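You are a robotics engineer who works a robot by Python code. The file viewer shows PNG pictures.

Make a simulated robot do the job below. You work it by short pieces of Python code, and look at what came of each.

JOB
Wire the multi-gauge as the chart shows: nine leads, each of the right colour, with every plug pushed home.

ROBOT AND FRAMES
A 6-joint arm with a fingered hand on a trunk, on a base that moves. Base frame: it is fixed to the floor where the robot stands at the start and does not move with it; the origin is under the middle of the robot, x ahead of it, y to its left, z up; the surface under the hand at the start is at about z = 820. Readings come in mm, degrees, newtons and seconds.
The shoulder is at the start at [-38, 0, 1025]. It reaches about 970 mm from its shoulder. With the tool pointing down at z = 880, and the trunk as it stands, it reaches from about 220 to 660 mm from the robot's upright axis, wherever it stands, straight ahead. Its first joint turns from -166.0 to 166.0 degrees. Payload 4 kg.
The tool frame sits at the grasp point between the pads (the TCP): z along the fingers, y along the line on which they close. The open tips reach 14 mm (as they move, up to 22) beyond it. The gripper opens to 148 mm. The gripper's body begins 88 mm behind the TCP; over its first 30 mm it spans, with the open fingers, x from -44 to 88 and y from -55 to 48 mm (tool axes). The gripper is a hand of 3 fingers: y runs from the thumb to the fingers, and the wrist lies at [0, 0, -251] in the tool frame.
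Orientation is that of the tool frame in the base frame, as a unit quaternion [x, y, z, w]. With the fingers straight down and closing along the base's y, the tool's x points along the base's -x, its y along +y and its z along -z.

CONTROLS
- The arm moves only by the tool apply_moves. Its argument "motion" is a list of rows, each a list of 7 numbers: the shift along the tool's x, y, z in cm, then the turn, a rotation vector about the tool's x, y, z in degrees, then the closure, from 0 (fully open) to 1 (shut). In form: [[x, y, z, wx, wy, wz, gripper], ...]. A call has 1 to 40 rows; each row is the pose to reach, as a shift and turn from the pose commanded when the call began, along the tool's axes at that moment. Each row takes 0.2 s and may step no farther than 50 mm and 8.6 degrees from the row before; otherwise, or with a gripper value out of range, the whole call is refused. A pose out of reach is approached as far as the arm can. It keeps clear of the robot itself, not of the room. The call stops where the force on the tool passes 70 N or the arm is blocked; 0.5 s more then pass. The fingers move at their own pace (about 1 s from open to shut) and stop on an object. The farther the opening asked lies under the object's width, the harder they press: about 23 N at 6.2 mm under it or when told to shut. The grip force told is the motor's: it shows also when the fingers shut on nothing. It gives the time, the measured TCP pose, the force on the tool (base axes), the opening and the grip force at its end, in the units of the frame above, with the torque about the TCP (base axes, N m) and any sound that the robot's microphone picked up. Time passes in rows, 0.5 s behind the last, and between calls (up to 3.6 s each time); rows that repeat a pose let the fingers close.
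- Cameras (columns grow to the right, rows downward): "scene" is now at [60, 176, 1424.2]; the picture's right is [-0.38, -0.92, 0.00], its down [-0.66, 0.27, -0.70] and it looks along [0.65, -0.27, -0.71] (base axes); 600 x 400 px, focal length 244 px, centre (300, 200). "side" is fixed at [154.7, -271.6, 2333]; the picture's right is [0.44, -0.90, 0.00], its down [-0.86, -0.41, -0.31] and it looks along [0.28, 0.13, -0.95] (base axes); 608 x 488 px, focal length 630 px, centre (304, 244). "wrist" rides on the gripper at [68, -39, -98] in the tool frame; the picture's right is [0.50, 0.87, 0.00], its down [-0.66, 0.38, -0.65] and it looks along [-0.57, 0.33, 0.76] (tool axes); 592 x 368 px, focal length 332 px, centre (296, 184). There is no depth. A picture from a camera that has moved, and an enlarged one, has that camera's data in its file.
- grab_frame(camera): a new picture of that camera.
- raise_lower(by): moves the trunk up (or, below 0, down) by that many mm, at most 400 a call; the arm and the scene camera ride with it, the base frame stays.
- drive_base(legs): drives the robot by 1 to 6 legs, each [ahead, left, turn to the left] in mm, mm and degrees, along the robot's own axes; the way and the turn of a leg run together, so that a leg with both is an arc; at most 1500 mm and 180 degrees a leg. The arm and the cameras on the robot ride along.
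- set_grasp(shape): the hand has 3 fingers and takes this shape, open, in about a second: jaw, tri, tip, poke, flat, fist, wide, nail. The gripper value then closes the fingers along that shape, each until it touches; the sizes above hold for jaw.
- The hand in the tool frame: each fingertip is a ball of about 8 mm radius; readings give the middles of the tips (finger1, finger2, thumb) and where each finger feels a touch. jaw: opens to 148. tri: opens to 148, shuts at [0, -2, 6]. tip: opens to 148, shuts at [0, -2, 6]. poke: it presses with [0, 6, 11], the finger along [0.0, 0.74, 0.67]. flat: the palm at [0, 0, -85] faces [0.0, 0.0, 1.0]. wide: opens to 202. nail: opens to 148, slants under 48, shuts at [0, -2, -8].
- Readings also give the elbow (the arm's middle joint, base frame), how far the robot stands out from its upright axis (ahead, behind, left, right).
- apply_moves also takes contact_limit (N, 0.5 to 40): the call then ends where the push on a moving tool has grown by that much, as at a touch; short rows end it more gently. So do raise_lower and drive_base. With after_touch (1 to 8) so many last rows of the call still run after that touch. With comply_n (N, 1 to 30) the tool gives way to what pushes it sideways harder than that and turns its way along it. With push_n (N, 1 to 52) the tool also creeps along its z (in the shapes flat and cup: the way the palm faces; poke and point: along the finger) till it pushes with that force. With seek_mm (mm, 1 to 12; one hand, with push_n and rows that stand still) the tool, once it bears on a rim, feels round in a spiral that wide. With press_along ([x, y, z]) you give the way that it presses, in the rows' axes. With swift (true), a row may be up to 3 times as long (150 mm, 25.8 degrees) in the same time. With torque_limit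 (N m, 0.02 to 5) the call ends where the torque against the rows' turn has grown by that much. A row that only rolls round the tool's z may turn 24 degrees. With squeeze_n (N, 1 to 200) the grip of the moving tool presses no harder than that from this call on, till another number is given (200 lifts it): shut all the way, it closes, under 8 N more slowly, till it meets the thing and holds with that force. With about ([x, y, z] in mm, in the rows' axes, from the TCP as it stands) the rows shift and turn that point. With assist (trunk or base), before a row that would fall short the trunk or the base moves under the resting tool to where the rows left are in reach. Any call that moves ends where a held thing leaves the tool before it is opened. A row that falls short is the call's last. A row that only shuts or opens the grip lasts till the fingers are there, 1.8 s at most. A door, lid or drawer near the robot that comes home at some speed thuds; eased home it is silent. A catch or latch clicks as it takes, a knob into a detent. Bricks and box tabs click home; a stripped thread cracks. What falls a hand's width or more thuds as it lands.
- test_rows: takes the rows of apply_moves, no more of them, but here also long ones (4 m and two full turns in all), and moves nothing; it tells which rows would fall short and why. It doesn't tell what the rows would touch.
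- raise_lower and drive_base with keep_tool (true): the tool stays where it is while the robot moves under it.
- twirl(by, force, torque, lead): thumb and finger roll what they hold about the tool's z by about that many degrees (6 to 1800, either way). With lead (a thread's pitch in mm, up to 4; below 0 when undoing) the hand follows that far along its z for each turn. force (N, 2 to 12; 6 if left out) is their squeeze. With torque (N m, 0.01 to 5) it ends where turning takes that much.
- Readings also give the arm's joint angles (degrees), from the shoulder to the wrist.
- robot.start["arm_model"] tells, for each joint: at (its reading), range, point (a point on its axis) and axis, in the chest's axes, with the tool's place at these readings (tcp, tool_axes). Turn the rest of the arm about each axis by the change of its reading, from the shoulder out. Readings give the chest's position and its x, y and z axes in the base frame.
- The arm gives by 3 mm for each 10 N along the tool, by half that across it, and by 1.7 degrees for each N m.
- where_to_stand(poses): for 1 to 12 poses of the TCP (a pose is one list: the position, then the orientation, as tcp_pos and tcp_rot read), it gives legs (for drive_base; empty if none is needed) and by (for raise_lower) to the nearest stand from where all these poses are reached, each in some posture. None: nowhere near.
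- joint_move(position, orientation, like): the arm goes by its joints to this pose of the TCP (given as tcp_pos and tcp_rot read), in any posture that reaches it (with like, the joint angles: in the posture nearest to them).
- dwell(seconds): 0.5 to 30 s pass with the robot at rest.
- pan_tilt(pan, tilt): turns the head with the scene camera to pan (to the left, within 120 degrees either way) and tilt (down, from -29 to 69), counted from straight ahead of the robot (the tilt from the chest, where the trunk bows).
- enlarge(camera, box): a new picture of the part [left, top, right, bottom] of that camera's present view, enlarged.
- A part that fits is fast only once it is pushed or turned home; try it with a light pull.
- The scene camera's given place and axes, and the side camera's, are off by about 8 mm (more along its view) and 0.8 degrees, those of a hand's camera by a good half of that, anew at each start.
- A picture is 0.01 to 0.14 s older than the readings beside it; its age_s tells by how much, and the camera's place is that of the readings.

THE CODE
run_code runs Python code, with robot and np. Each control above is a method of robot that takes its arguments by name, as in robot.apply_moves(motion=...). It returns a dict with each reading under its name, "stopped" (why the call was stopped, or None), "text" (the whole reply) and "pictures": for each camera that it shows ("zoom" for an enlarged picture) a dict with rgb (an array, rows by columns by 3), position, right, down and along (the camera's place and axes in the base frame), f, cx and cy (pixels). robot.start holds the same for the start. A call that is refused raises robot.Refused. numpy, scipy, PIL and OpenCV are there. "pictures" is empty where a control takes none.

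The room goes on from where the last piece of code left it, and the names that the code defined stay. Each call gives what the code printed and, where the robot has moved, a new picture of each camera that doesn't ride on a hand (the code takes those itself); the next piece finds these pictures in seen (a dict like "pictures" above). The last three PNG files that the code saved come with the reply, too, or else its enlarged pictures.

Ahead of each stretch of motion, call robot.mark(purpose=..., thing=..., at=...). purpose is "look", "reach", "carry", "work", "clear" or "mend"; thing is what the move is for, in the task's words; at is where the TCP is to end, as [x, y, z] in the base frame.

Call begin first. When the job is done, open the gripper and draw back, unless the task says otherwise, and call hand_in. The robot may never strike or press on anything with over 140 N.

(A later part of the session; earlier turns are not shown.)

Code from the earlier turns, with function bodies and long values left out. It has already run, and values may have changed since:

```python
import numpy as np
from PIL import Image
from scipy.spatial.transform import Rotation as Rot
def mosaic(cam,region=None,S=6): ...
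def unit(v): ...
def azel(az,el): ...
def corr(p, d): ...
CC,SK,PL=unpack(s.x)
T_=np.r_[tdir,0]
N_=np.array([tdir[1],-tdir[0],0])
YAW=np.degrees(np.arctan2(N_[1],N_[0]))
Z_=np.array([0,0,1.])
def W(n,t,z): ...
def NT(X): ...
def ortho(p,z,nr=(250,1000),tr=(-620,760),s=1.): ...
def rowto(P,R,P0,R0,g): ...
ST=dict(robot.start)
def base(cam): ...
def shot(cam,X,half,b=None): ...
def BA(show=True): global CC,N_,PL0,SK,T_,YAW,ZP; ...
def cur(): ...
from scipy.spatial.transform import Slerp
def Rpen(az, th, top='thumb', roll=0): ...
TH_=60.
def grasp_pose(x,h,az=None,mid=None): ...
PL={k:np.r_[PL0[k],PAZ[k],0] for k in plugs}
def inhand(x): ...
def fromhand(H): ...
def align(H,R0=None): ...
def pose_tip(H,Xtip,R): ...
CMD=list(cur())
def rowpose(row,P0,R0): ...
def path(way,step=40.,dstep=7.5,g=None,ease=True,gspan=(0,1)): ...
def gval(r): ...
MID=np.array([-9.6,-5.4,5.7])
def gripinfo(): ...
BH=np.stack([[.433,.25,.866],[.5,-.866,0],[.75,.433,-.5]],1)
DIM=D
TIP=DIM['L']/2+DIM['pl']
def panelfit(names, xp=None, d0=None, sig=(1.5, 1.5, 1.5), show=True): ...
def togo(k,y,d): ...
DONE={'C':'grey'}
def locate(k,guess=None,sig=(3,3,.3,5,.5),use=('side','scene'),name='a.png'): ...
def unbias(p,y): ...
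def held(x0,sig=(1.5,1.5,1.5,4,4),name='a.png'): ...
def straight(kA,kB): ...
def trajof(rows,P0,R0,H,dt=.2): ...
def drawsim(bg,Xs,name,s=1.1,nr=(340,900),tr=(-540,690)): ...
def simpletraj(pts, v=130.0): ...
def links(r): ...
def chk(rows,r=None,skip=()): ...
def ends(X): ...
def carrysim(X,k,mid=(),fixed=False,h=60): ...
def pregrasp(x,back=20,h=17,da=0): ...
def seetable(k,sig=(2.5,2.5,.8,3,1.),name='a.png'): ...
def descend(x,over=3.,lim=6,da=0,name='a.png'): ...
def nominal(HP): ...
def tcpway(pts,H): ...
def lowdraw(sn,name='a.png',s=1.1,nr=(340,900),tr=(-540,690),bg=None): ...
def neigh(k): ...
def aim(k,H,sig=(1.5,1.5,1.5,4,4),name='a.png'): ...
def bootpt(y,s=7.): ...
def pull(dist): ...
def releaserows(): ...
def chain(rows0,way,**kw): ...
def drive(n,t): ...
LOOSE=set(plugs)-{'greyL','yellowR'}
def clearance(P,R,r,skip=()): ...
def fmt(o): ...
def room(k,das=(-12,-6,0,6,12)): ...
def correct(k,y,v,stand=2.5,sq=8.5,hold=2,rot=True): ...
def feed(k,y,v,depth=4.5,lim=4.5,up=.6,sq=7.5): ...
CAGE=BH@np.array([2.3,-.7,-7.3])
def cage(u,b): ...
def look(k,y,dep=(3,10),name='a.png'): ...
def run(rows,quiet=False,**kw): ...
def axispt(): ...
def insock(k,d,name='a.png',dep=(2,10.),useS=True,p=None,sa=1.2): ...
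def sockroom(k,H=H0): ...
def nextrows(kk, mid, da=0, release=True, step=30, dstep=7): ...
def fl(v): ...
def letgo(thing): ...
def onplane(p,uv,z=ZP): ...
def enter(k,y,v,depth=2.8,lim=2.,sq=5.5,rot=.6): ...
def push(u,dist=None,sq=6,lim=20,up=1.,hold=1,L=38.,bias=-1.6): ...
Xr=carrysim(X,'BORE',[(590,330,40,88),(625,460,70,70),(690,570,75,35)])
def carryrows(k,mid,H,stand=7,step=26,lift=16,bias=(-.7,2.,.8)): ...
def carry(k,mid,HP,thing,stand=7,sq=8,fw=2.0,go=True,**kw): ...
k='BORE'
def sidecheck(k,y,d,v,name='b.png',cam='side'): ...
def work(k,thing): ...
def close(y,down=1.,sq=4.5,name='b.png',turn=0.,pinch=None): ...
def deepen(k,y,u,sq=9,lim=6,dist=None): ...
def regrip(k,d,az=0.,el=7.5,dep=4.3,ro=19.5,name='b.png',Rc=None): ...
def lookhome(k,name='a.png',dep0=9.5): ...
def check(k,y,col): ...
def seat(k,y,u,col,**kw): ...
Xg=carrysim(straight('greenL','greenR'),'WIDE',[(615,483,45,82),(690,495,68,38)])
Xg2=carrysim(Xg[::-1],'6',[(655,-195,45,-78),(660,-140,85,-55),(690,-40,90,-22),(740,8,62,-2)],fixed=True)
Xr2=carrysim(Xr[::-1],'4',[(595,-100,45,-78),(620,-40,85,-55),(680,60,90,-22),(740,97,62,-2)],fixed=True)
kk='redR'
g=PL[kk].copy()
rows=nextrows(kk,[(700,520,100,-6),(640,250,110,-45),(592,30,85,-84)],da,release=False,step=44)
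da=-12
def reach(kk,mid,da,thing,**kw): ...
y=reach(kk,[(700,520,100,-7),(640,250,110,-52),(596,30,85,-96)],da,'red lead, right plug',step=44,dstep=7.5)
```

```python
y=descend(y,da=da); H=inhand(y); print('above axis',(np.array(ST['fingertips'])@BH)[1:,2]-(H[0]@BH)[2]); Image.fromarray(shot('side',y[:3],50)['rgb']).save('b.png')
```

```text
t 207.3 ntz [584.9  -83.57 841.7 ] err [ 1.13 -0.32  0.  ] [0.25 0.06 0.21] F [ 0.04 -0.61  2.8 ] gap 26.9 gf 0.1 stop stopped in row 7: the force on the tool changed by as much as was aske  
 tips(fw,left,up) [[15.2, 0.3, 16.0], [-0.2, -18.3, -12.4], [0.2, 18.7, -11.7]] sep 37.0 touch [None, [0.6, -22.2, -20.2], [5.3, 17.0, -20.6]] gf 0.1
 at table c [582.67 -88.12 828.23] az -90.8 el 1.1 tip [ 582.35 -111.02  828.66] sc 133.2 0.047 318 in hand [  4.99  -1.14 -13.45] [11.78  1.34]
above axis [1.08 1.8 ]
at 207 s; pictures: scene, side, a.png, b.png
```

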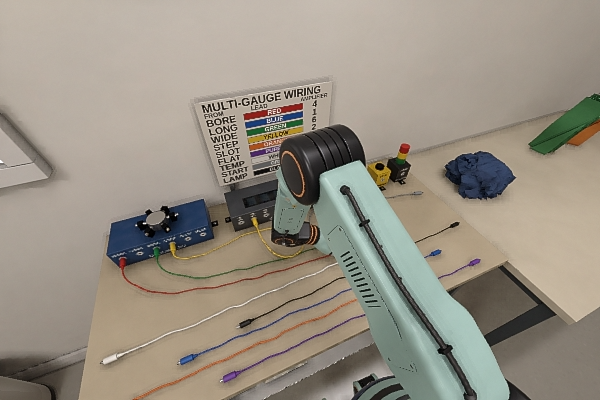

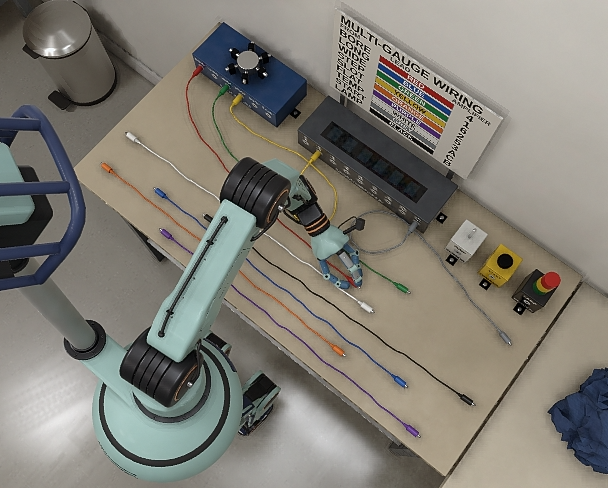

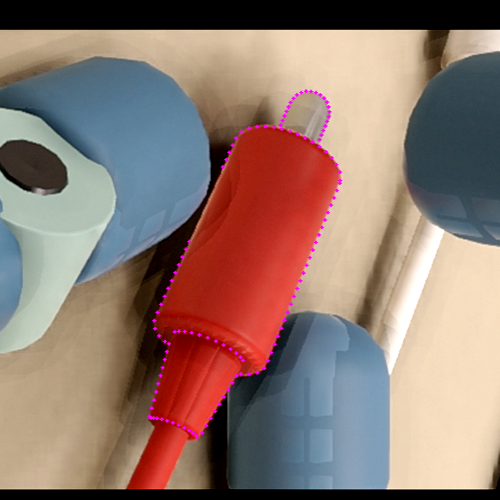

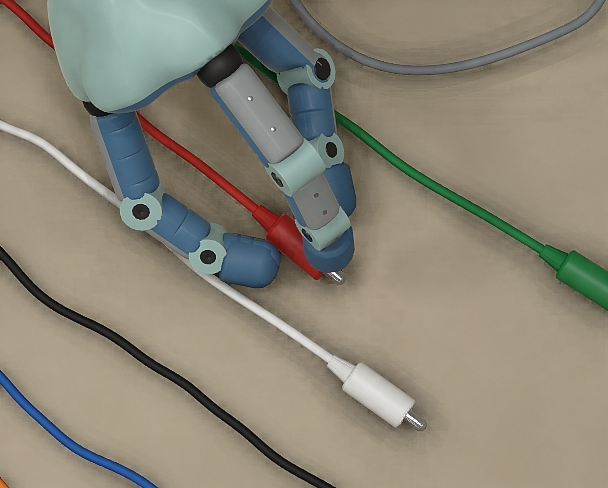

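```python
y=close(y,down=1.5,sq=4.5); HP=inhand(y); LOOSE.discard(kk); k='4'; sockroom(k)
rows,H,_=carry(k,[(592,-96,45,-78),(620,-40,85,-55),(680,60,90,-22),(742,97,60,-2)],HP,'',go=False,step=34,fw=1.2)
```

```text
above axis [1.2 1.9] shift -2.6 -0.1
t 208.8 ntz [582.45 -80.02 836.7 ] err [ 0.78  0.7  -0.16] [ 0.12 -0.06  0.39] F [ 1.67 -1.47  7.3 ] gap 19.6 gf 4.5 stop   
 tips(fw,left,up) [[9.0, 0.4, 8.4], [1.7, -12.3, -6.5], [-0.5, 13.4, -8.1]] sep 25.6 touch [None, [0.7, -7.3, -8.3], [4.4, 9.2, -13.5]] gf 4.5
 plug c [580.9  -86.12 827.79] az -92.2 el 1.1 tip [ 580.   -109.    828.23] sc 89.1 res 0.059 228 in hand [ 6.31 -0.2  -8.9 ] [10.19  1.23]
-10 feed {'amp': (4.7, 0), 'table': (30.2, 27)} open {'amp': (2.6, 0), 'table': (28.9, 21)}
0 feed {'amp': (4.7, 0), 'table': (30.2, 27)} open {'amp': (2.6, 0), 'table': (28.9, 21)}
10 feed {'amp': (4.8, 0), 'table': (30.2, 27)} open {'amp': (2.8, 0), 'table': (28.9, 21)}
cage {'table': (21.7, 21)} home {'amp': (13.5, 0), 'table': (28.6, 27)}
21 rows; clearance {'table': (8.3, 27, 0)} | every row is in reach
not run
at 209 s; pictures: scene, side, b.png
```

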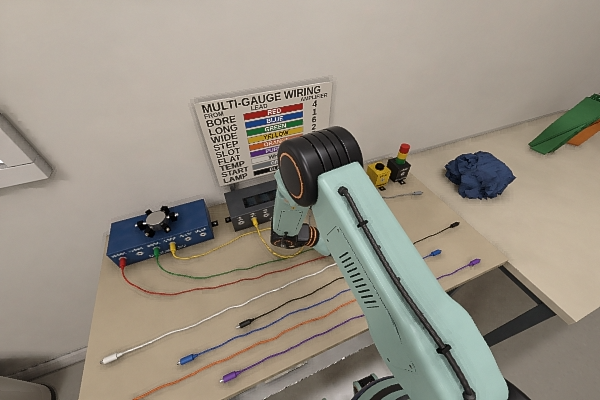

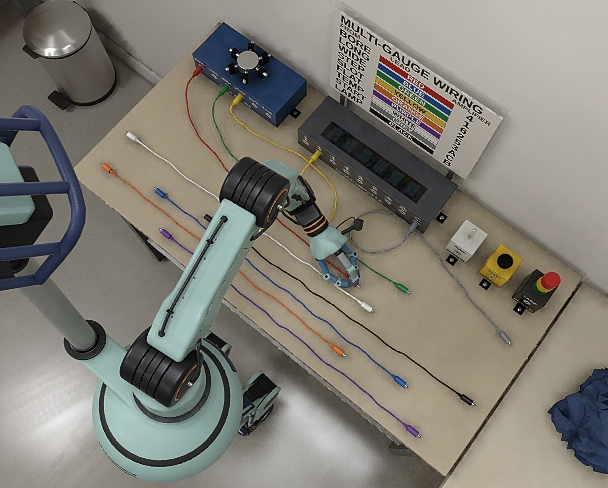

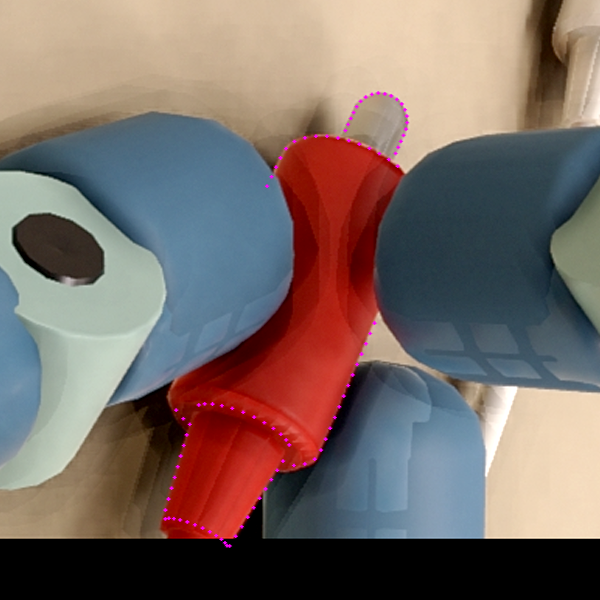

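```python
def carryrows(k,mid,H,stand=7,step=32,lift=16,bias=(-.4,1.,.5),dstep=7.3):
    P,R=CMD; Rf=align(H); Pf,_=pose_tip(H,SK[k]-N_*stand+W(*bias),Rf); yaw=np.degrees(H[1]@BH[:,1])
    way=[(P+Z_*lift,R)]+tcpway([(n,t,h,az-yaw) for n,t,h,az in mid],H)+[(Pf+W(-10,0,7),Rf),(Pf,Rf)]
    return path(way,step=step,dstep=dstep)
def carry(k,mid,HP,thing,stand=6.5,fw=1.2,go=True,**kw):
    h=HP[0]@BH; H=(BH@np.array([h[0]+fw,h[1]-.8,-10.]),unit(HP[1]*.9+BH[:,0]*.1+BH[:,2]*.02))
    rows=carryrows(k,mid,H,stand,**kw); chk(rows)
    if not go or 'every row is in reach' not in robot.test_rows(motion=rows)['text']: print('not run'); return rows,H,None
    robot.mark(purpose='carry',thing=thing,at=fl(rowpose(rows[-1],*CMD)[0]))
    r=run(rows); gripinfo(); y,d,v=aim(k,H,sig=(2,1.5,1.5,4,4))
    try: v=sidecheck(k,y,d,v)
    except Exception as e: print('side',e)
    return y,d,v
y,d,v=carry(k,[(592,-96,45,-80),(620,-40,85,-55),(680,60,90,-22),(742,97,60,-2)],HP,'red lead, right plug to socket 4',step=34)
```

```text
17 rows; clearance {'table': (7.8, 27, 0)} | every row is in reach
t 212.7 ntz [757.34 103.33 871.5 ] err [ 2.13  0.82 -1.24] [ 0.05 -0.1  -0.04] F [ 0.13  0.34 -0.8 ] gap 14.7 gf 2.9 stop   
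 tips(fw,left,up) [[8.8, -0.1, 6.7], [1.9, -12.8, -7.6], [1.1, 13.4, -10.3]] sep 26.2 touch [None, [1.0, -6.4, -9.8], [1.3, 6.8, -10.2]] gf 2.9
 plug c [763.61 102.95 861.35] az -0.0 el 1.2 tip [786.5  102.93 861.81] sc 88.2 res 0.067 237 in hand [ 6.62  0.65 -9.91] [9.18 3.31]
 panel shift [-0.68  1.03  1.18] sd [0.08 0.06 0.1 ] {'4': [(87, 90, 0.01), (68, 82, 0.01)], '3': [(85, 90, 0.01), (87, 90, 0.02)], '5': [(0, 0, None), (0, 0, None)]}
 to go [ 4.68 -2.55  1.33]
 side: sock 0.94 plug 94.7 220 v [ 4.51 -3.24  0.98] joint [ 4.94 -2.93  0.91] misfit [-0.32 -0.25 -0.18]
at 213 s; pictures: scene, side, a.png, b.png
```

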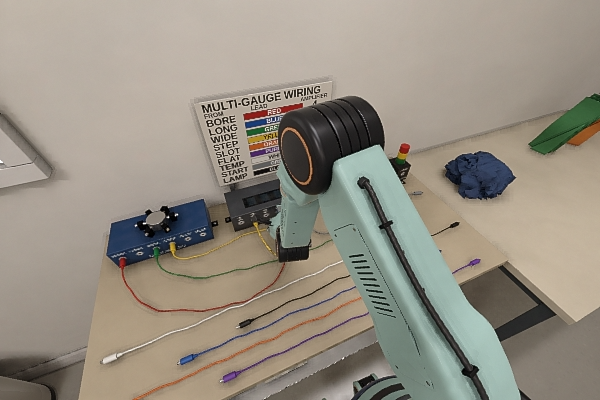

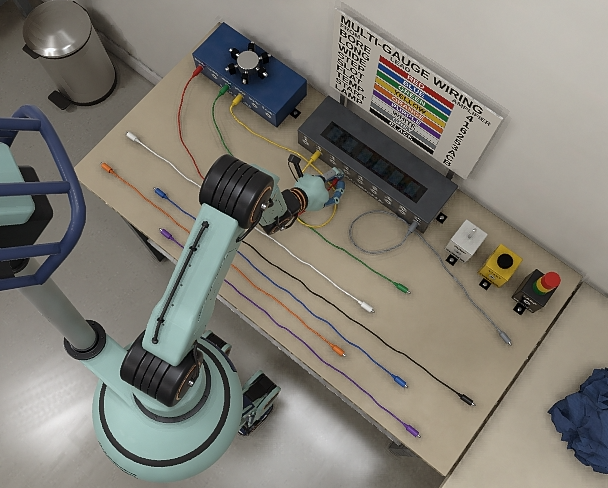

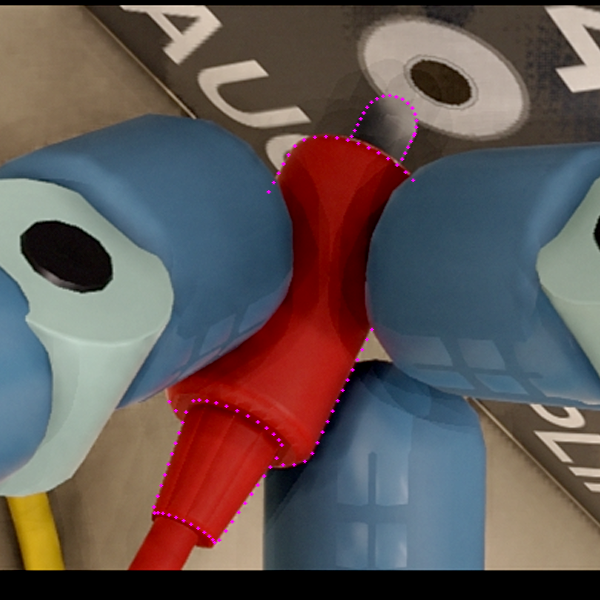

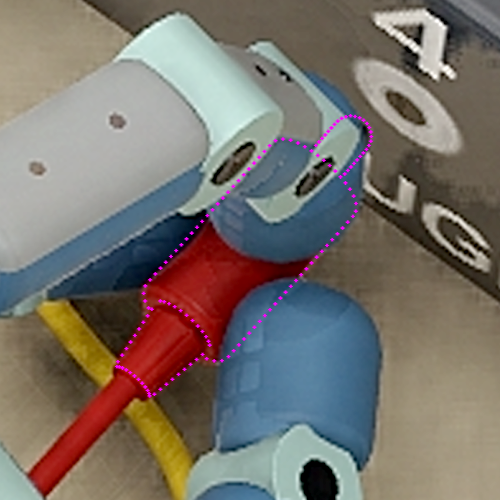

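```python
def centred(v):
    # shift along the hand camera's line of sight to the hole's axis; what is left over is a true miss
    l=NT(unit(SK[k]-(cur()[0]+cur()[1]@np.array([68,-39,-98.])))); s=(v[1:]@l[1:])/(l[1:]@l[1:]); w=v-l*s
    return -w[0],float(np.hypot(*w[1:])),float(s)
def start(k,y,v,depth=2.6):
    y,u,d,v=enter(k,y,v,depth=depth,sq=4.5); dep,miss,s=centred(v); print(' depth',round(dep,1),'miss',round(miss,2),'along sight',round(s,1))
    if dep>.6 and miss<.7 and abs(s)<1.6 and ST['gripper_force']>1.5:
        u=np.array([dep,(y[3]-YAW)*.7,y[4]*.7+.6,0,0]); y,u,d=deepen(k,y,u)
    else: print('NOT deepened')
    return y,u,d,v
work(k,'red lead, push plug into socket 4'); y,u,d,v=start(k,y,np.array([4.8,-2.7,1.15]))
```

```text
t 214.3 ntz [762.89  99.67 871.8 ] err [ 0.28 -0.14 -2.09] [0.05 0.19 0.06] F [-0.59 -0.13 -1.1 ] gap 14.7 gf 3.0 stop   
 tips(fw,left,up) [[9.1, 0.5, 7.3], [2.8, -12.9, -8.3], [0.7, 13.0, -9.7]] sep 25.9 touch [None, [1.8, -5.7, -10.1], [2.3, 6.7, -9.9]] gf 3.0
 plug c [768.87  99.79 862.37] az -0.0 el 0.8 tip [791.77  99.79 862.69] sc 88.4 res 0.073 233 in hand [ 6.28  1.1  -9.16] [9.1  3.23]
 panel shift [-0.99  0.65  1.11] sd [0.1  0.06 0.12] {'4': [(43, 57, 0.07), (61, 63, 0.01)], '3': [(86, 90, 0.01), (84, 90, 0.04)], '5': [(0, 0, None), (0, 0, None)]}
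 to go [-0.89  0.22  0.37]
 in socket 4: depth 1.1 az 1.5 el 2.8 (touch [0.3 2.9]) off [ 0.04 -0.08] score 61/95 in hand [ 6.61  0.81 -9.6 ]
 depth 0.6 miss 0.07 along sight -0.5
t 216.3 ntz [767.16 100.75 872.1 ] err [ 0.    0.93 -1.09] [0.05 0.19 0.06] F [-1.35  1.44 -0.5 ] gap 15.6 gf 8.9 stop stopped in row 6: the force on the tool changed by as much as was aske  
 tips(fw,left,up) [[3.2, 0.4, 2.9], [2.4, -11.9, -6.2], [0.5, 12.4, -8.5]] sep 24.3 touch [[1.9, -0.2, -4.5], [0.9, -5.8, -8.7], [1.5, 6.7, -8.7]] gf 8.9
 panel shift [-0.2   0.56  0.21] sd [0.09 0.06 0.12] {'4': [(54, 57, 0.04), (49, 59, -0.02)], '3': [(86, 90, 0.01), (84, 90, 0.04)], '5': [(0, 0, None), (0, 0, None)]}
 in socket 4: depth 4.6 az 0.6 el -1.4 (touch [-2.7 -2.9]) off [-0.13 -0.1 ] score 61/99 in hand [ 6.76 -0.11 -9.3 ]
 boot in hand [-13.44  -3.58  -9.66]
at 216 s; pictures: scene, side, b.png, a.png
```

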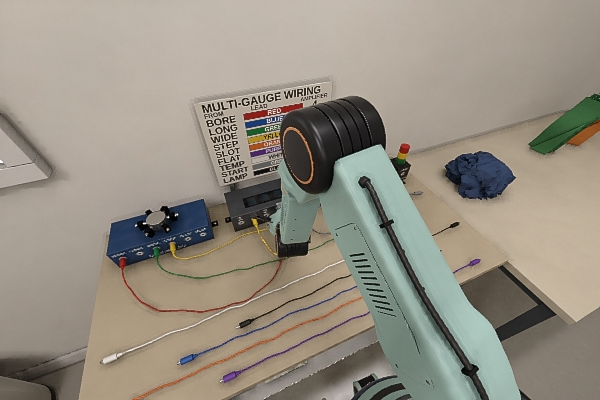

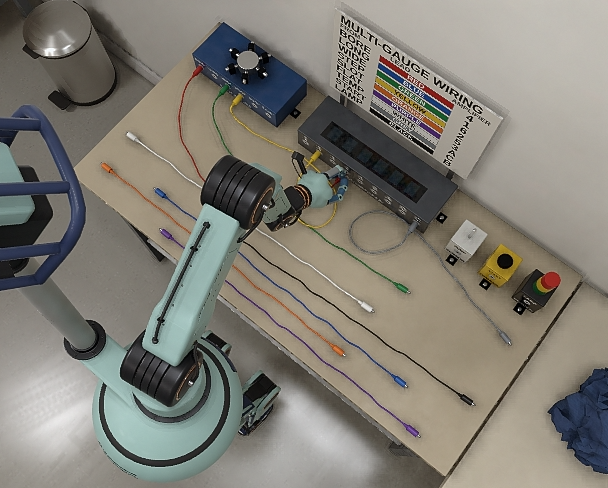

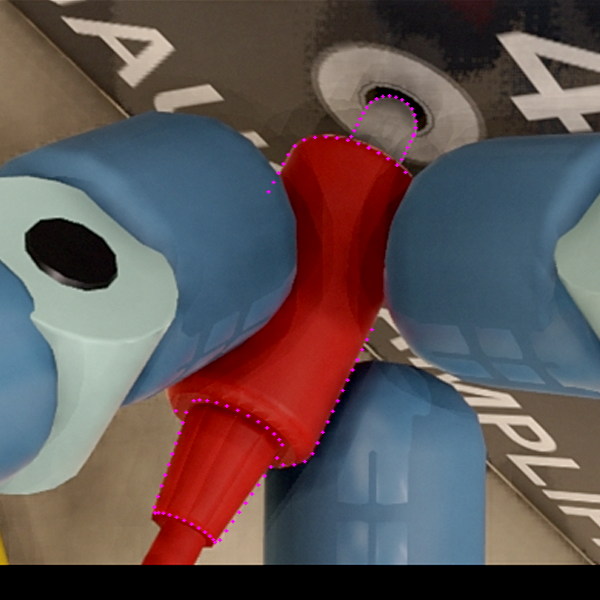

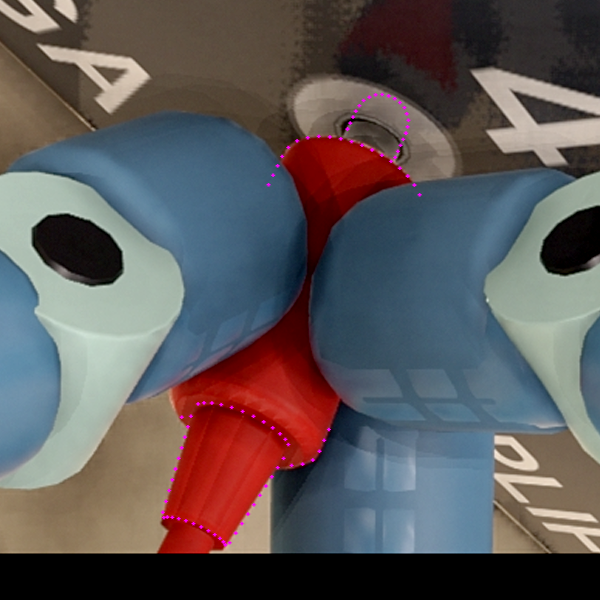

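```python
def regrip(k,d,az=0.,el=5.5,dep=4.3,ro=19.5,name='b.png',Rc=None):
    P,R=CMD; Rc=Rpen(YAW,TH_,'f1') if Rc is None else Rc; a=azel(YAW+az,el); B=SK[k]+W(*d)+a*(dep-DIM['pl']-DIM['L']-7.)
    F=-NT(ST['wrist_force'])[0]; P0=P-N_*F*.3; Pt=P0+(B-Rc@CAGE-cur()[0]); gap=(SK[k]+W(*d)-cur()[0])@N_; P1=P0-N_*np.clip(25.3-gap,0,1.5)
    sl=Slerp([0,1],Rot.from_matrix([R,Rc])); D=Pt-P1; Dn=N_*(D@N_); Dl=D-Dn
    rows=[rowto(P1,R,P,R,gval(ro)),rowto(P1+Dn*.12,R,P,R,gval(ro))]
    for fn,f2,rr in((.55,.12,ro),(.92,.58,ro),(1,1,17.5)): rows.append(rowto(P1+Dn*fn+Dl*f2,sl(f2).as_matrix(),P,R,gval(rr)))
    print(' regrip shift',NT(D),'gap',round(gap,1))
    r=run(rows); d=panelfit(neigh(k),np.r_[B+a*20.5,YAW+az,el]); y,u=insock(k,d,name,dep=(2,7))
    b=cur()[1].T@(bootpt(y)-cur()[0])@BH; print(' boot in hand',b); return y,u,d,b
def behind(k,d,az,dep=4.3,**kw):
    y,u,d,b=regrip(k,d,az=az,dep=dep,**kw)
    if u[0]>2.5 and np.abs(b-[2.3,-.7,-7.3]).max()<5: cage(u,b); return look(k,y,dep=(2,8))
    print('NOT caged'); return y,u,d
y,u,d=behind(k,d,-2.5)
```

```text
regrip shift [-15.88   1.57  -6.38] gap 24.5
t 217.7 ntz [751.47 102.1  866.2 ] err [ 1.4   0.72 -0.61] [-0.02  0.15 -0.21] F [ 0.66 -0.67 -0.9 ] gap 18.0 gf 0.1 stop   
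 panel shift [-0.47  0.19  0.45] sd [0.13 0.05 0.11] {'4': [(10, 10, -0.02), (44, 48, 0.01)], '3': [(86, 90, 0.01), (88, 90, 0.01)], '5': [(0, 0, None), (5, 10, -0.12)]}
 in socket 4: depth 4.2 az -0.1 el 3.0 (touch [0. 2.]) off [-0.06 -0.21] score 85/132 in hand [21.28 -2.5  -4.93]
 boot in hand [ 0.81 -2.53 -6.06]
t 219.8 ntz [751.31 100.11 868.4 ] err [ 1.22  0.64 -0.81] [ 0.04  0.14 -0.3 ] F [-3.68  0.39 -0.3 ] gap 5.1 gf 5.1 stop   
 tips(fw,left,up) [[6.9, -0.8, 4.1], [2.2, -10.1, -7.1], [2.2, 9.0, -7.8]] sep 19.0 touch [[10.3, -0.4, -1.6], [4.1, -4.2, -8.4], [3.8, 2.0, -7.5]] gf 5.1
 panel shift [0.16 1.01 0.42] sd [0.13 0.06 0.12] {'4': [(10, 16, 0.1), (59, 62, 0.01)], '3': [(86, 90, 0.01), (74, 77, 0.01)], '5': [(0, 0, None), (0, 0, None)]}
 in socket 4: depth 3.8 az -0.3 el 2.6 (touch [2.1 3. ]) off [-0.1  -0.11] score 48/78 in hand [21.64  0.36 -6.95]
 boot in hand [ 1.16  0.37 -7.93]
at 220 s; pictures: scene, side, b.png, a.png
```

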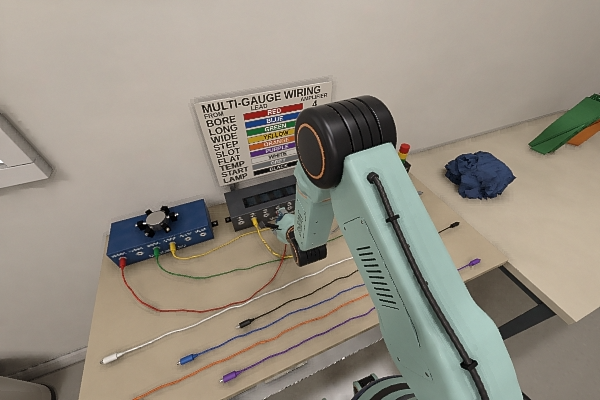

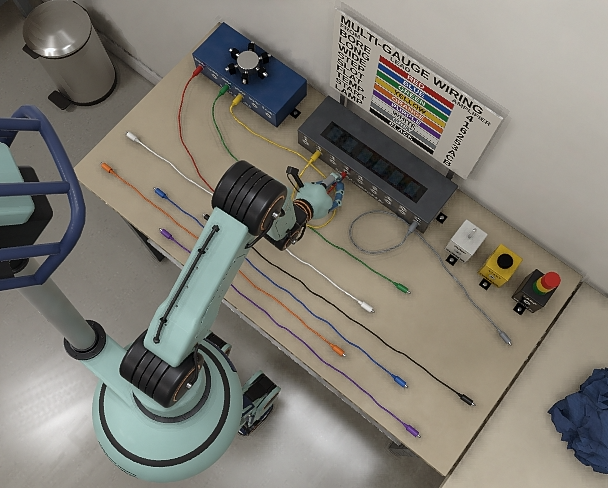

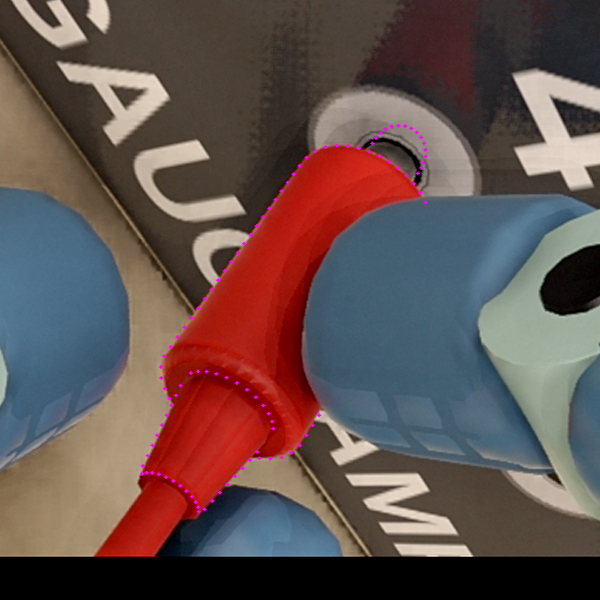

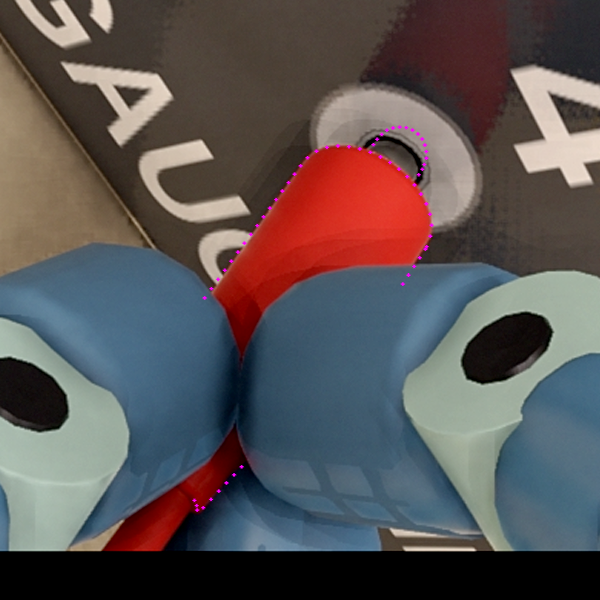

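```python
y,u,d=seat(k,y,u,'red',bias=-.5,up=.5)
```

```text
t 221.5 ntz [757.69 100.44 870.1 ] err [-4.46  1.68 -0.68] [0.21 0.32 0.04] F [-11.25   0.31   3.6 ] gap 4.7 gf 4.6 stop   snap
 tips(fw,left,up) [[6.6, -0.6, 3.5], [1.9, -9.6, -7.5], [2.2, 9.0, -7.8]] sep 18.6 touch [[8.8, 0.1, -2.8], [4.6, -4.8, -9.5], [4.9, 3.9, -8.1]] gf 4.6
 dist 12.1 heard snap
 plug c [780.06  98.79 859.96] az 1.0 el 2.6 tip [802.93  99.2  861.  ] sc 49.1 res 0.036 134 in hand [ 22.42  -1.7  -10.01] [1.01 2.93]
 panel shift [-0.14  0.72  0.21] sd [0.14 0.05 0.13] {'4': [(0, 0, None), (42, 46, 0.01)], '3': [(86, 90, 0.01), (86, 90, 0.01)], '5': [(0, 0, None), (0, 0, None)]}
 in socket 4: depth 9.4 az -0.2 el 1.4 (touch [0.1 1.7]) off [-0.06 -0.05] score 49/75 in hand [20.61 -0.41 -8.21]
t 222.9 ntz [755.15  98.53 868.3 ] err [ 1.9  -0.23 -1.28] [ 0.02  0.06 -0.19] F [2.04 1.39 1.6 ] gap 4.0 gf 5.4 stop   
 pull mean F [1.9  1.   1.22]
 plug c [779.3   99.53 860.8 ] az -2.2 el -3.5 tip [802.14  98.66 859.41] sc 49.9 res 0.053 144 in hand [24.15  1.08 -7.47] [-2.   -3.44]
 panel shift [-0.5   1.12  0.26] sd [0.15 0.05 0.13] {'4': [(0, 0, None), (36, 48, 0.07)], '3': [(86, 90, 0.01), (85, 90, 0.01)], '5': [(0, 0, None), (0, 0, None)]}
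 in socket 4: depth 9.3 az 2.9 el 1.6 (touch [4.4 0.9]) off [ 0.05 -0.16] score 47/78 in hand [22.67  1.37 -6.59]
{'C': 'grey', '2': 'yellow', 'STEP': 'yellow', 'WIDE': 'green', 'BORE': 'red', '4': 'red'}
at 223 s; pictures: scene, side, a.png, b.png
```

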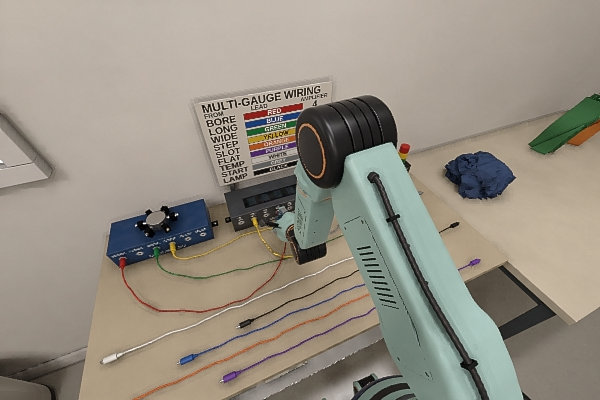

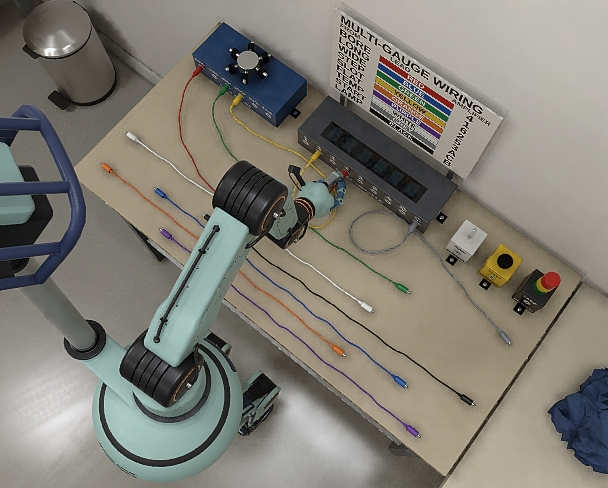

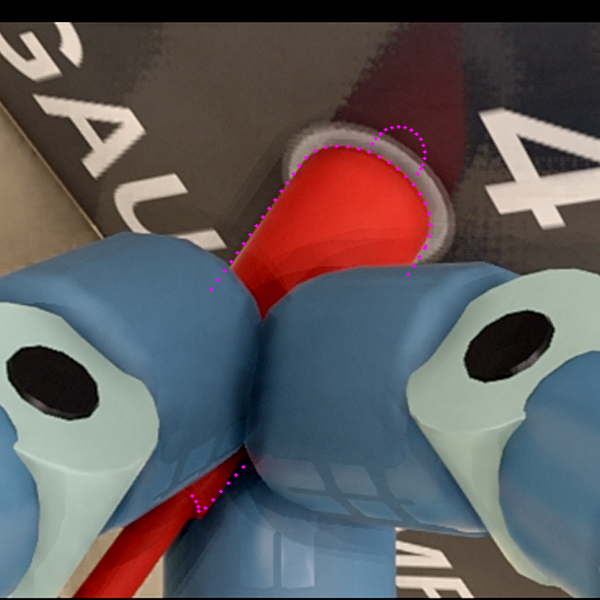

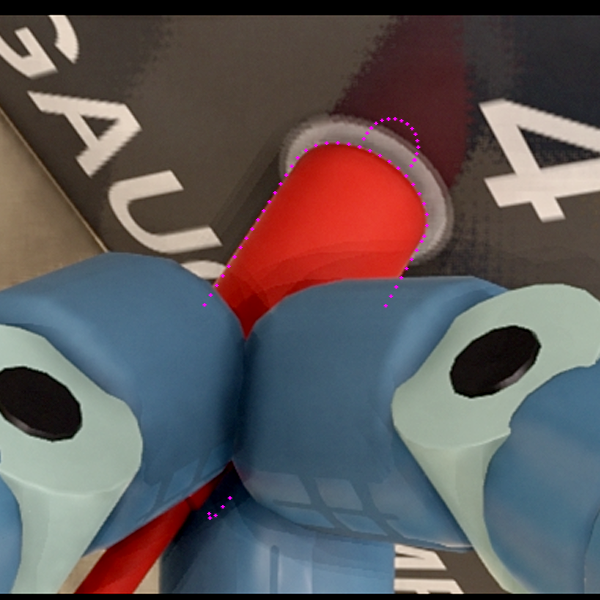

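```python
letgo('red lead, plug in socket 4')
kk='greenR'; g=PL[kk].copy(); g[:3]=W(646,-190,ZP); g[3]=YAW-88; locate(kk,g,sig=(5,5,.3,5,.5),use=('side',),name='c.png'); da=-5; room(kk,(da,))
y=reach(kk,[(715,40,100,-18),(665,-90,90,-66)],da,'green lead, right plug',step=40,dstep=7.5)
```

```text
t 224.1 ntz [747.14  99.06 894.3 ] err [ 1.88  0.3  -1.28] [ 0.11  0.09 -0.13] F [0.68 0.16 0.1 ] gap 27.0 gf 0.1 stop   
side greenR c [ 644.73 -190.54  828.66] az -84.0 el 0.0 tip [ 647.13 -213.31  828.68] 0.62
-5 {'table': (-1.8, 21)} {'table': (-3.1, 27)}
15 rows; clearance {'table': (14.7, 21, 14)} | every row is in reach
t 227.5 ntz [ 645.68 -165.94  856.1 ] err [ 1.81 -0.79 -1.96] [-0.13  0.06 -0.3 ] F [ 0.12 -1.41  0.1 ] gap 27.0 gf 0.0 stop   
 table greenR c [ 644.87 -191.67  825.85] az -84.1 el 1.1 tip [ 647.23 -214.45  826.29] moved [ 0.15 -1.14 -2.82] -0.1 sc 103.7 res 0.048 244
at 227 s; pictures: scene, side, c.png, a.png
```

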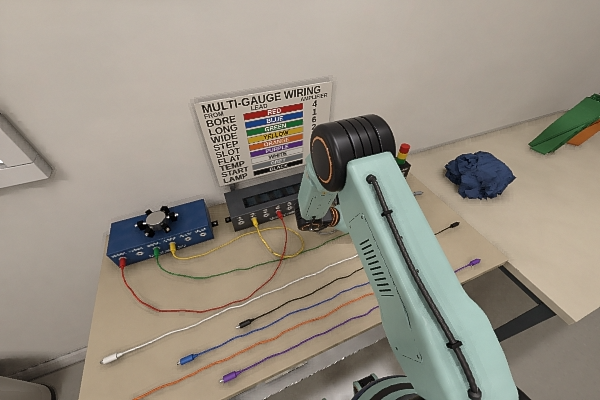

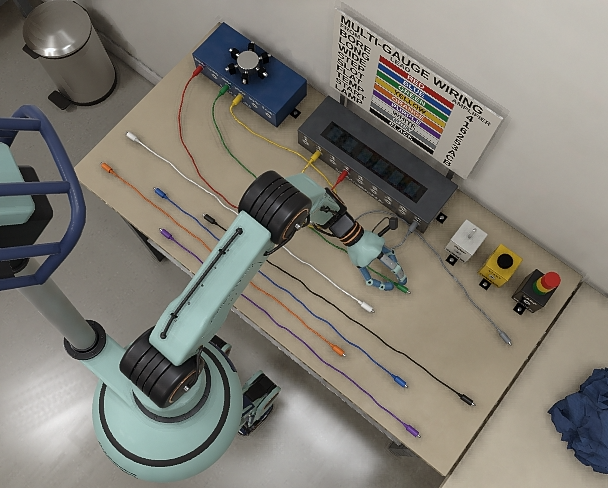

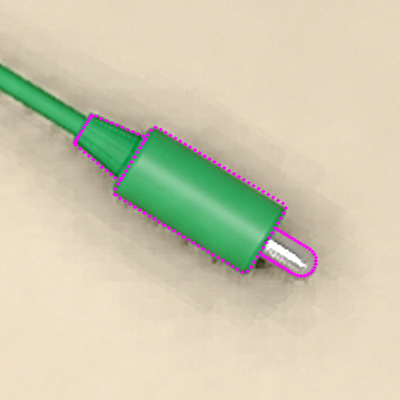

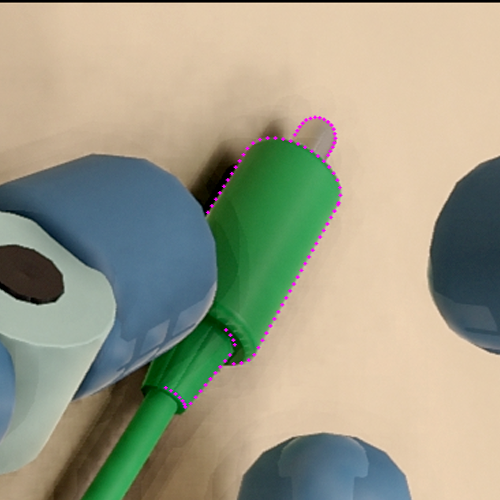

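```python
def pick(kk,y,da,**kw):
    y=descend(y,da=da); y=close(y,down=1.3,sq=4.5,**kw); LOOSE.discard(kk); return inhand(y)
HP=pick(kk,y,da); k='6'
```

```text
t 229.7 ntz [ 645.73 -186.44  839.6 ] err [ 3.15 -0.96  0.  ] [-0.06  0.01  0.04] F [-0.39 -0.09  3.3 ] gap 26.3 gf 0.0 stop stopped in row 7: the force on the tool changed by as much as was aske  
 tips(fw,left,up) [[15.4, -0.3, 15.7], [-0.3, -18.9, -11.0], [-0.2, 17.6, -12.5]] sep 36.5 touch [None, [0.6, -21.4, -20.2], [5.8, 16.8, -21.0]] gf 0.0
 at table c [ 645.5  -190.44  828.73] az -84.0 el 1.1 tip [ 647.87 -213.21  829.16] sc 131.1 0.042 318 in hand [  3.99  -0.29 -10.87] [5.   1.01]
 above axis [ 0.  -1.5] shift -0.2 -1.0
t 231.2 ntz [ 645.06 -182.59  836.2 ] err [2.73 0.08 1.13] [-0.2  -0.29 -0.06] F [ 0.32 -0.95  6.3 ] gap 22.5 gf 4.2 stop   
 tips(fw,left,up) [[9.5, 0.3, 10.6], [0.8, -12.7, -5.8], [-0.1, 12.7, -9.0]] sep 25.4 touch [None, [0.3, -6.8, -7.5], [3.3, 10.3, -14.0]] gf 4.2
 plug c [ 644.86 -189.53  827.93] az -82.2 el 1.3 tip [ 647.96 -212.21  828.46] sc 96.3 res 0.054 239 in hand [ 6.9  -0.34 -8.29] [6.91 1.09]
at 231 s; pictures: scene, side, a.png, b.png
```

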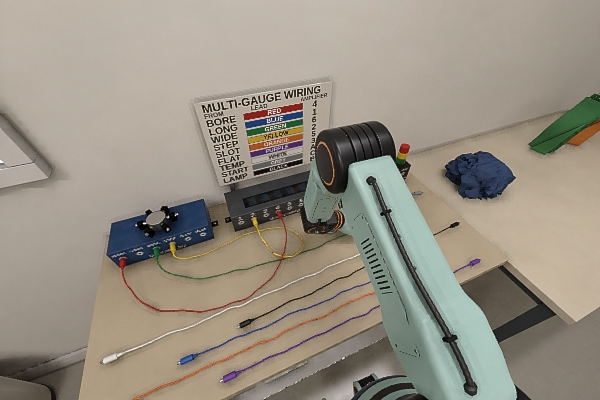

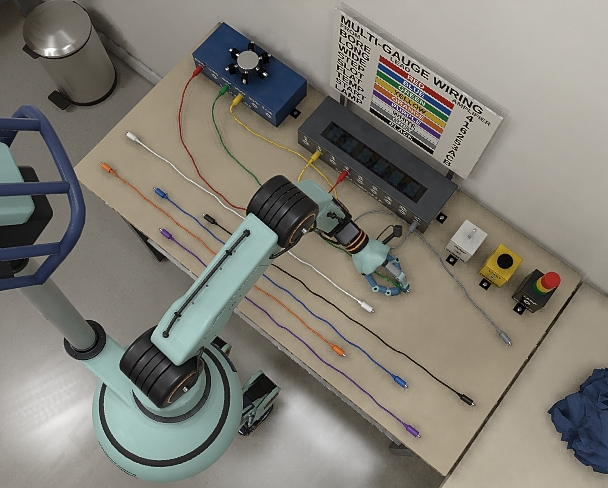

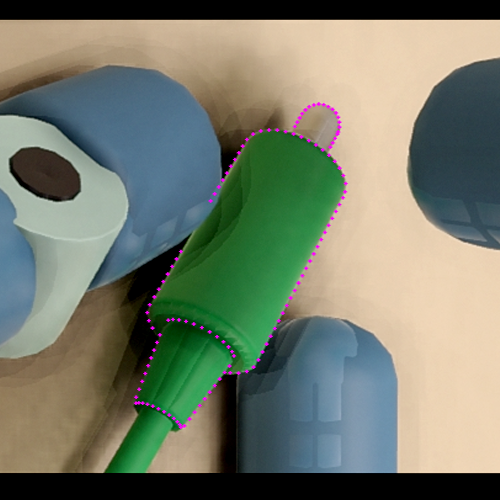

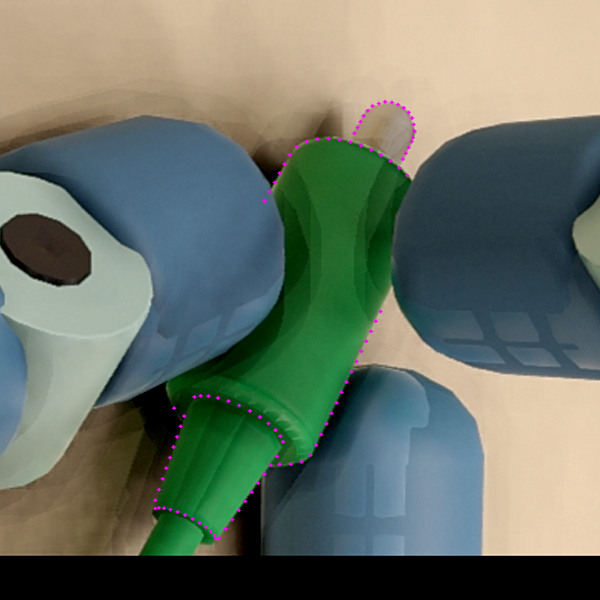

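```python
y,d,v=carry(k,[(654,-195,45,-74),(660,-140,72,-53),(690,-40,78,-22),(742,8,58,-2)],HP,'green lead, right plug to socket 6',step=34,bias=(-1,0,.8))
```

```text
15 rows; clearance {'table': (6.4, 27, 0)} | every row is in reach
t 234.7 ntz [755.83  14.38 873.1 ] err [1.92 0.76 0.05] [ 0.19 -0.07  0.11] F [ 0.41 -0.01 -0.3 ] gap 15.8 gf 2.8 stop   
 tips(fw,left,up) [[8.6, -0.2, 7.4], [1.4, -12.4, -7.5], [0.5, 12.8, -8.4]] sep 25.1 touch [None, [0.7, -6.5, -8.1], [0.5, 6.9, -10.3]] gf 2.8
 plug c [762.84  11.03 862.18] az -0.4 el 2.8 tip [785.71  10.86 863.3 ] sc 73.0 res 0.082 209 in hand [  7.72  -2.6  -10.64] [5.69 4.86]
 panel shift [-1.75 -0.93  0.85] sd [0.1  0.06 0.11] {'6': [(86, 90, 0.01), (60, 66, 0.01)], '5': [(86, 90, 0.01), (82, 90, -0.01)], 'A': [(0, 0, None), (0, 0, None)]}
 to go [ 4.4  -0.16 -0.49]
 side: sock 0.93 plug 83.7 220 v [ 6.   -1.47  0.29] joint [ 5.88 -1.23 -1.77] misfit [0.8  0.05 0.33]
at 235 s; pictures: scene, side, a.png, b.png
```

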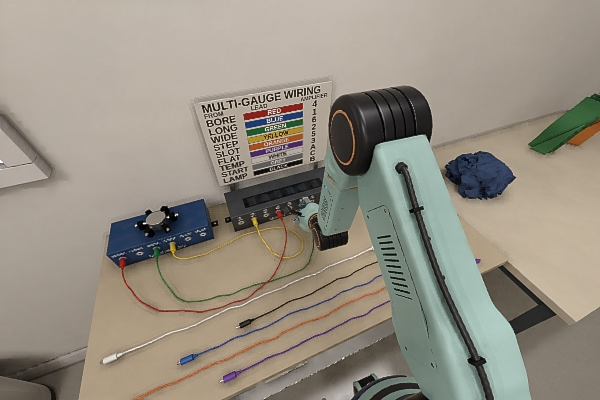

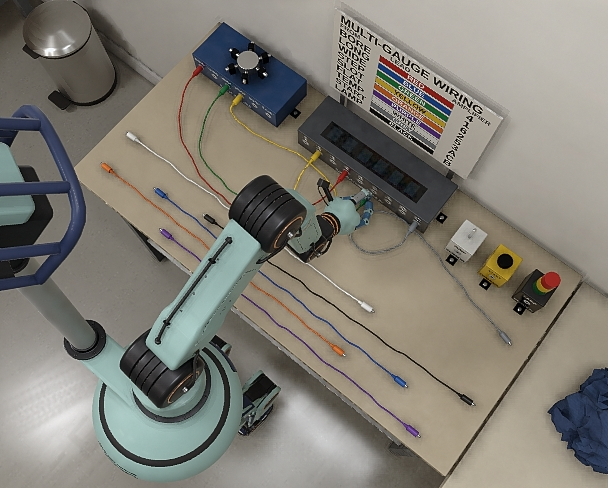

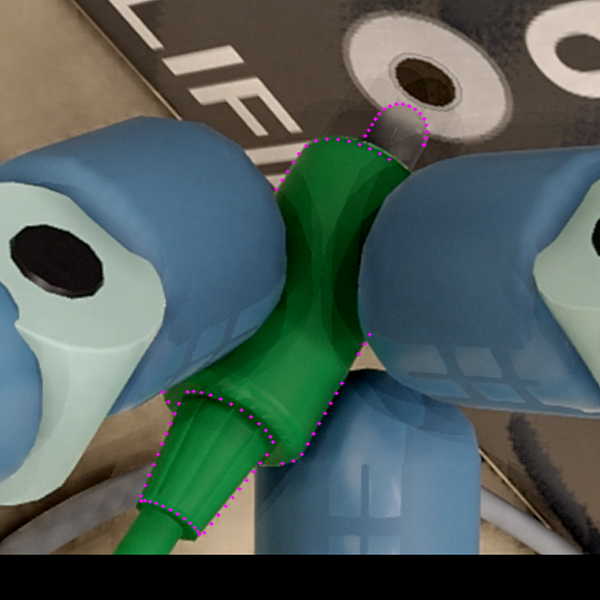

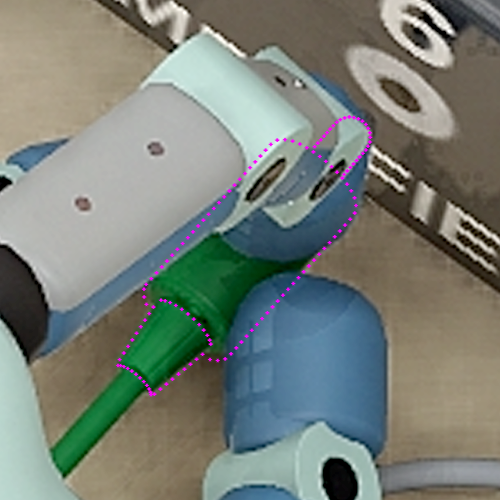

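```python
def fuse(y):
    P,R=cur(); t=np.array(ST['fingertips'])@BH; m=(t[1]+t[2])/2; tc=ST.get('touch')
    if tc and tc[1] is not None and tc[2] is not None: q=(np.array(tc[1])+np.array(tc[2]))/2@BH; m=np.array([m[0],(m[1]+q[1])/2,(m[2]-1.6+q[2]-.7)/2])
    else: m=m-[0,0,1.6]
    H=inhand(y); c=H[0]@BH; a=H[1]@BH; e=(m+[0,-.9,0]-(c+a*(m[0]-c[0])/a[0]))[1:]; l=unit(H[0]-np.array([68,-39,-98.])); lb=l@BH; g=(lb-a*lb[0]/a[0])[1:]; w=1/np.array([.8,1.1])**2
    s=(g*w)@e/((g*w)@g+1/1.5**2); y=y.copy(); y[:3]+=R@l*s; print(' fingers say',e.round(1),'shift along sight',round(s,1)); return y
def aim(k,H,sig=(1.5,1.5,1.5,4,4),name='a.png'):
    y=held(fromhand(H),sig,name); d=panelfit(neigh(k),y); y=fuse(y); v=togo(k,y,d); return y,d,v
y=fuse(y); print(togo(k,y,d))
work(k,'green lead, push plug into socket 6'); y,u,d,v=start(k,y,np.array([5.6,-1.15,-1.7]),depth=2.8)
```

```text
fingers say [2.6 1.5] shift along sight -2.3
 to go [ 5.43 -1.45 -2.1 ]
[ 5.43 -1.45 -2.1 ]
t 236.4 ntz [764.28  13.74 873.3 ] err [1.98 1.27 1.95] [ 0.04  0.14 -0.  ] F [-2.57 -0.89  0.  ] gap 15.4 gf 2.6 stop   
 tips(fw,left,up) [[8.7, -0.9, 7.5], [1.0, -12.0, -8.4], [1.3, 13.2, -9.6]] sep 25.3 touch [None, [0.4, -5.9, -10.9], [1.7, 7.3, -10.8]] gf 2.6
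 plug c [770.38  10.7  859.99] az -0.6 el 5.0 tip [793.19  10.47 861.99] sc 75.2 res 0.067 217 in hand [  6.91  -2.34 -13.05] [5.6  7.27]
 panel shift [-0.48 -0.95  0.43] sd [0.08 0.05 0.1 ] {'6': [(35, 38, 0.04), (49, 51, 0.04)], '5': [(86, 90, 0.01), (84, 90, 0.01)], 'A': [(0, 0, None), (9, 15, 0.04)]}
 to go [-1.81  0.2   0.39]
 in socket 6: depth 1.0 az -2.1 el 3.2 (touch [-7.9 -0. ]) off [-0.02 -0.17] score 55/105 in hand [  5.98  -1.68 -12.1 ]
 depth 1.5 miss 0.08 along sight -0.5
t 238.0 ntz [766.43  12.89 871.3 ] err [-1.51  0.53 -0.07] [0.14 0.17 0.05] F [-6.31  1.13  1.1 ] gap 14.0 gf 8.5 stop   
 tips(fw,left,up) [[3.0, -0.4, 2.4], [1.6, -11.5, -4.7], [1.1, 11.1, -8.6]] sep 22.6 touch [[6.5, 0.6, -3.9], [1.2, -6.7, -7.4], [0.9, 6.7, -8.6]] gf 8.5
 panel shift [0.47 0.5  0.03] sd [0.09 0.06 0.12] {'6': [(49, 50, 0.01), (57, 60, 0.01)], '5': [(86, 90, 0.01), (87, 90, 0.01)], 'A': [(0, 0, None), (0, 0, None)]}
 in socket 6: depth 4.2 az 0.9 el 0.4 (touch [-1.5 -2.9]) off [-0.07 -0.08] score 52/91 in hand [ 7.66 -0.35 -9.23]
 boot in hand [-12.65  -2.89 -10.21]
at 238 s; pictures: scene, side, b.png, a.png
```

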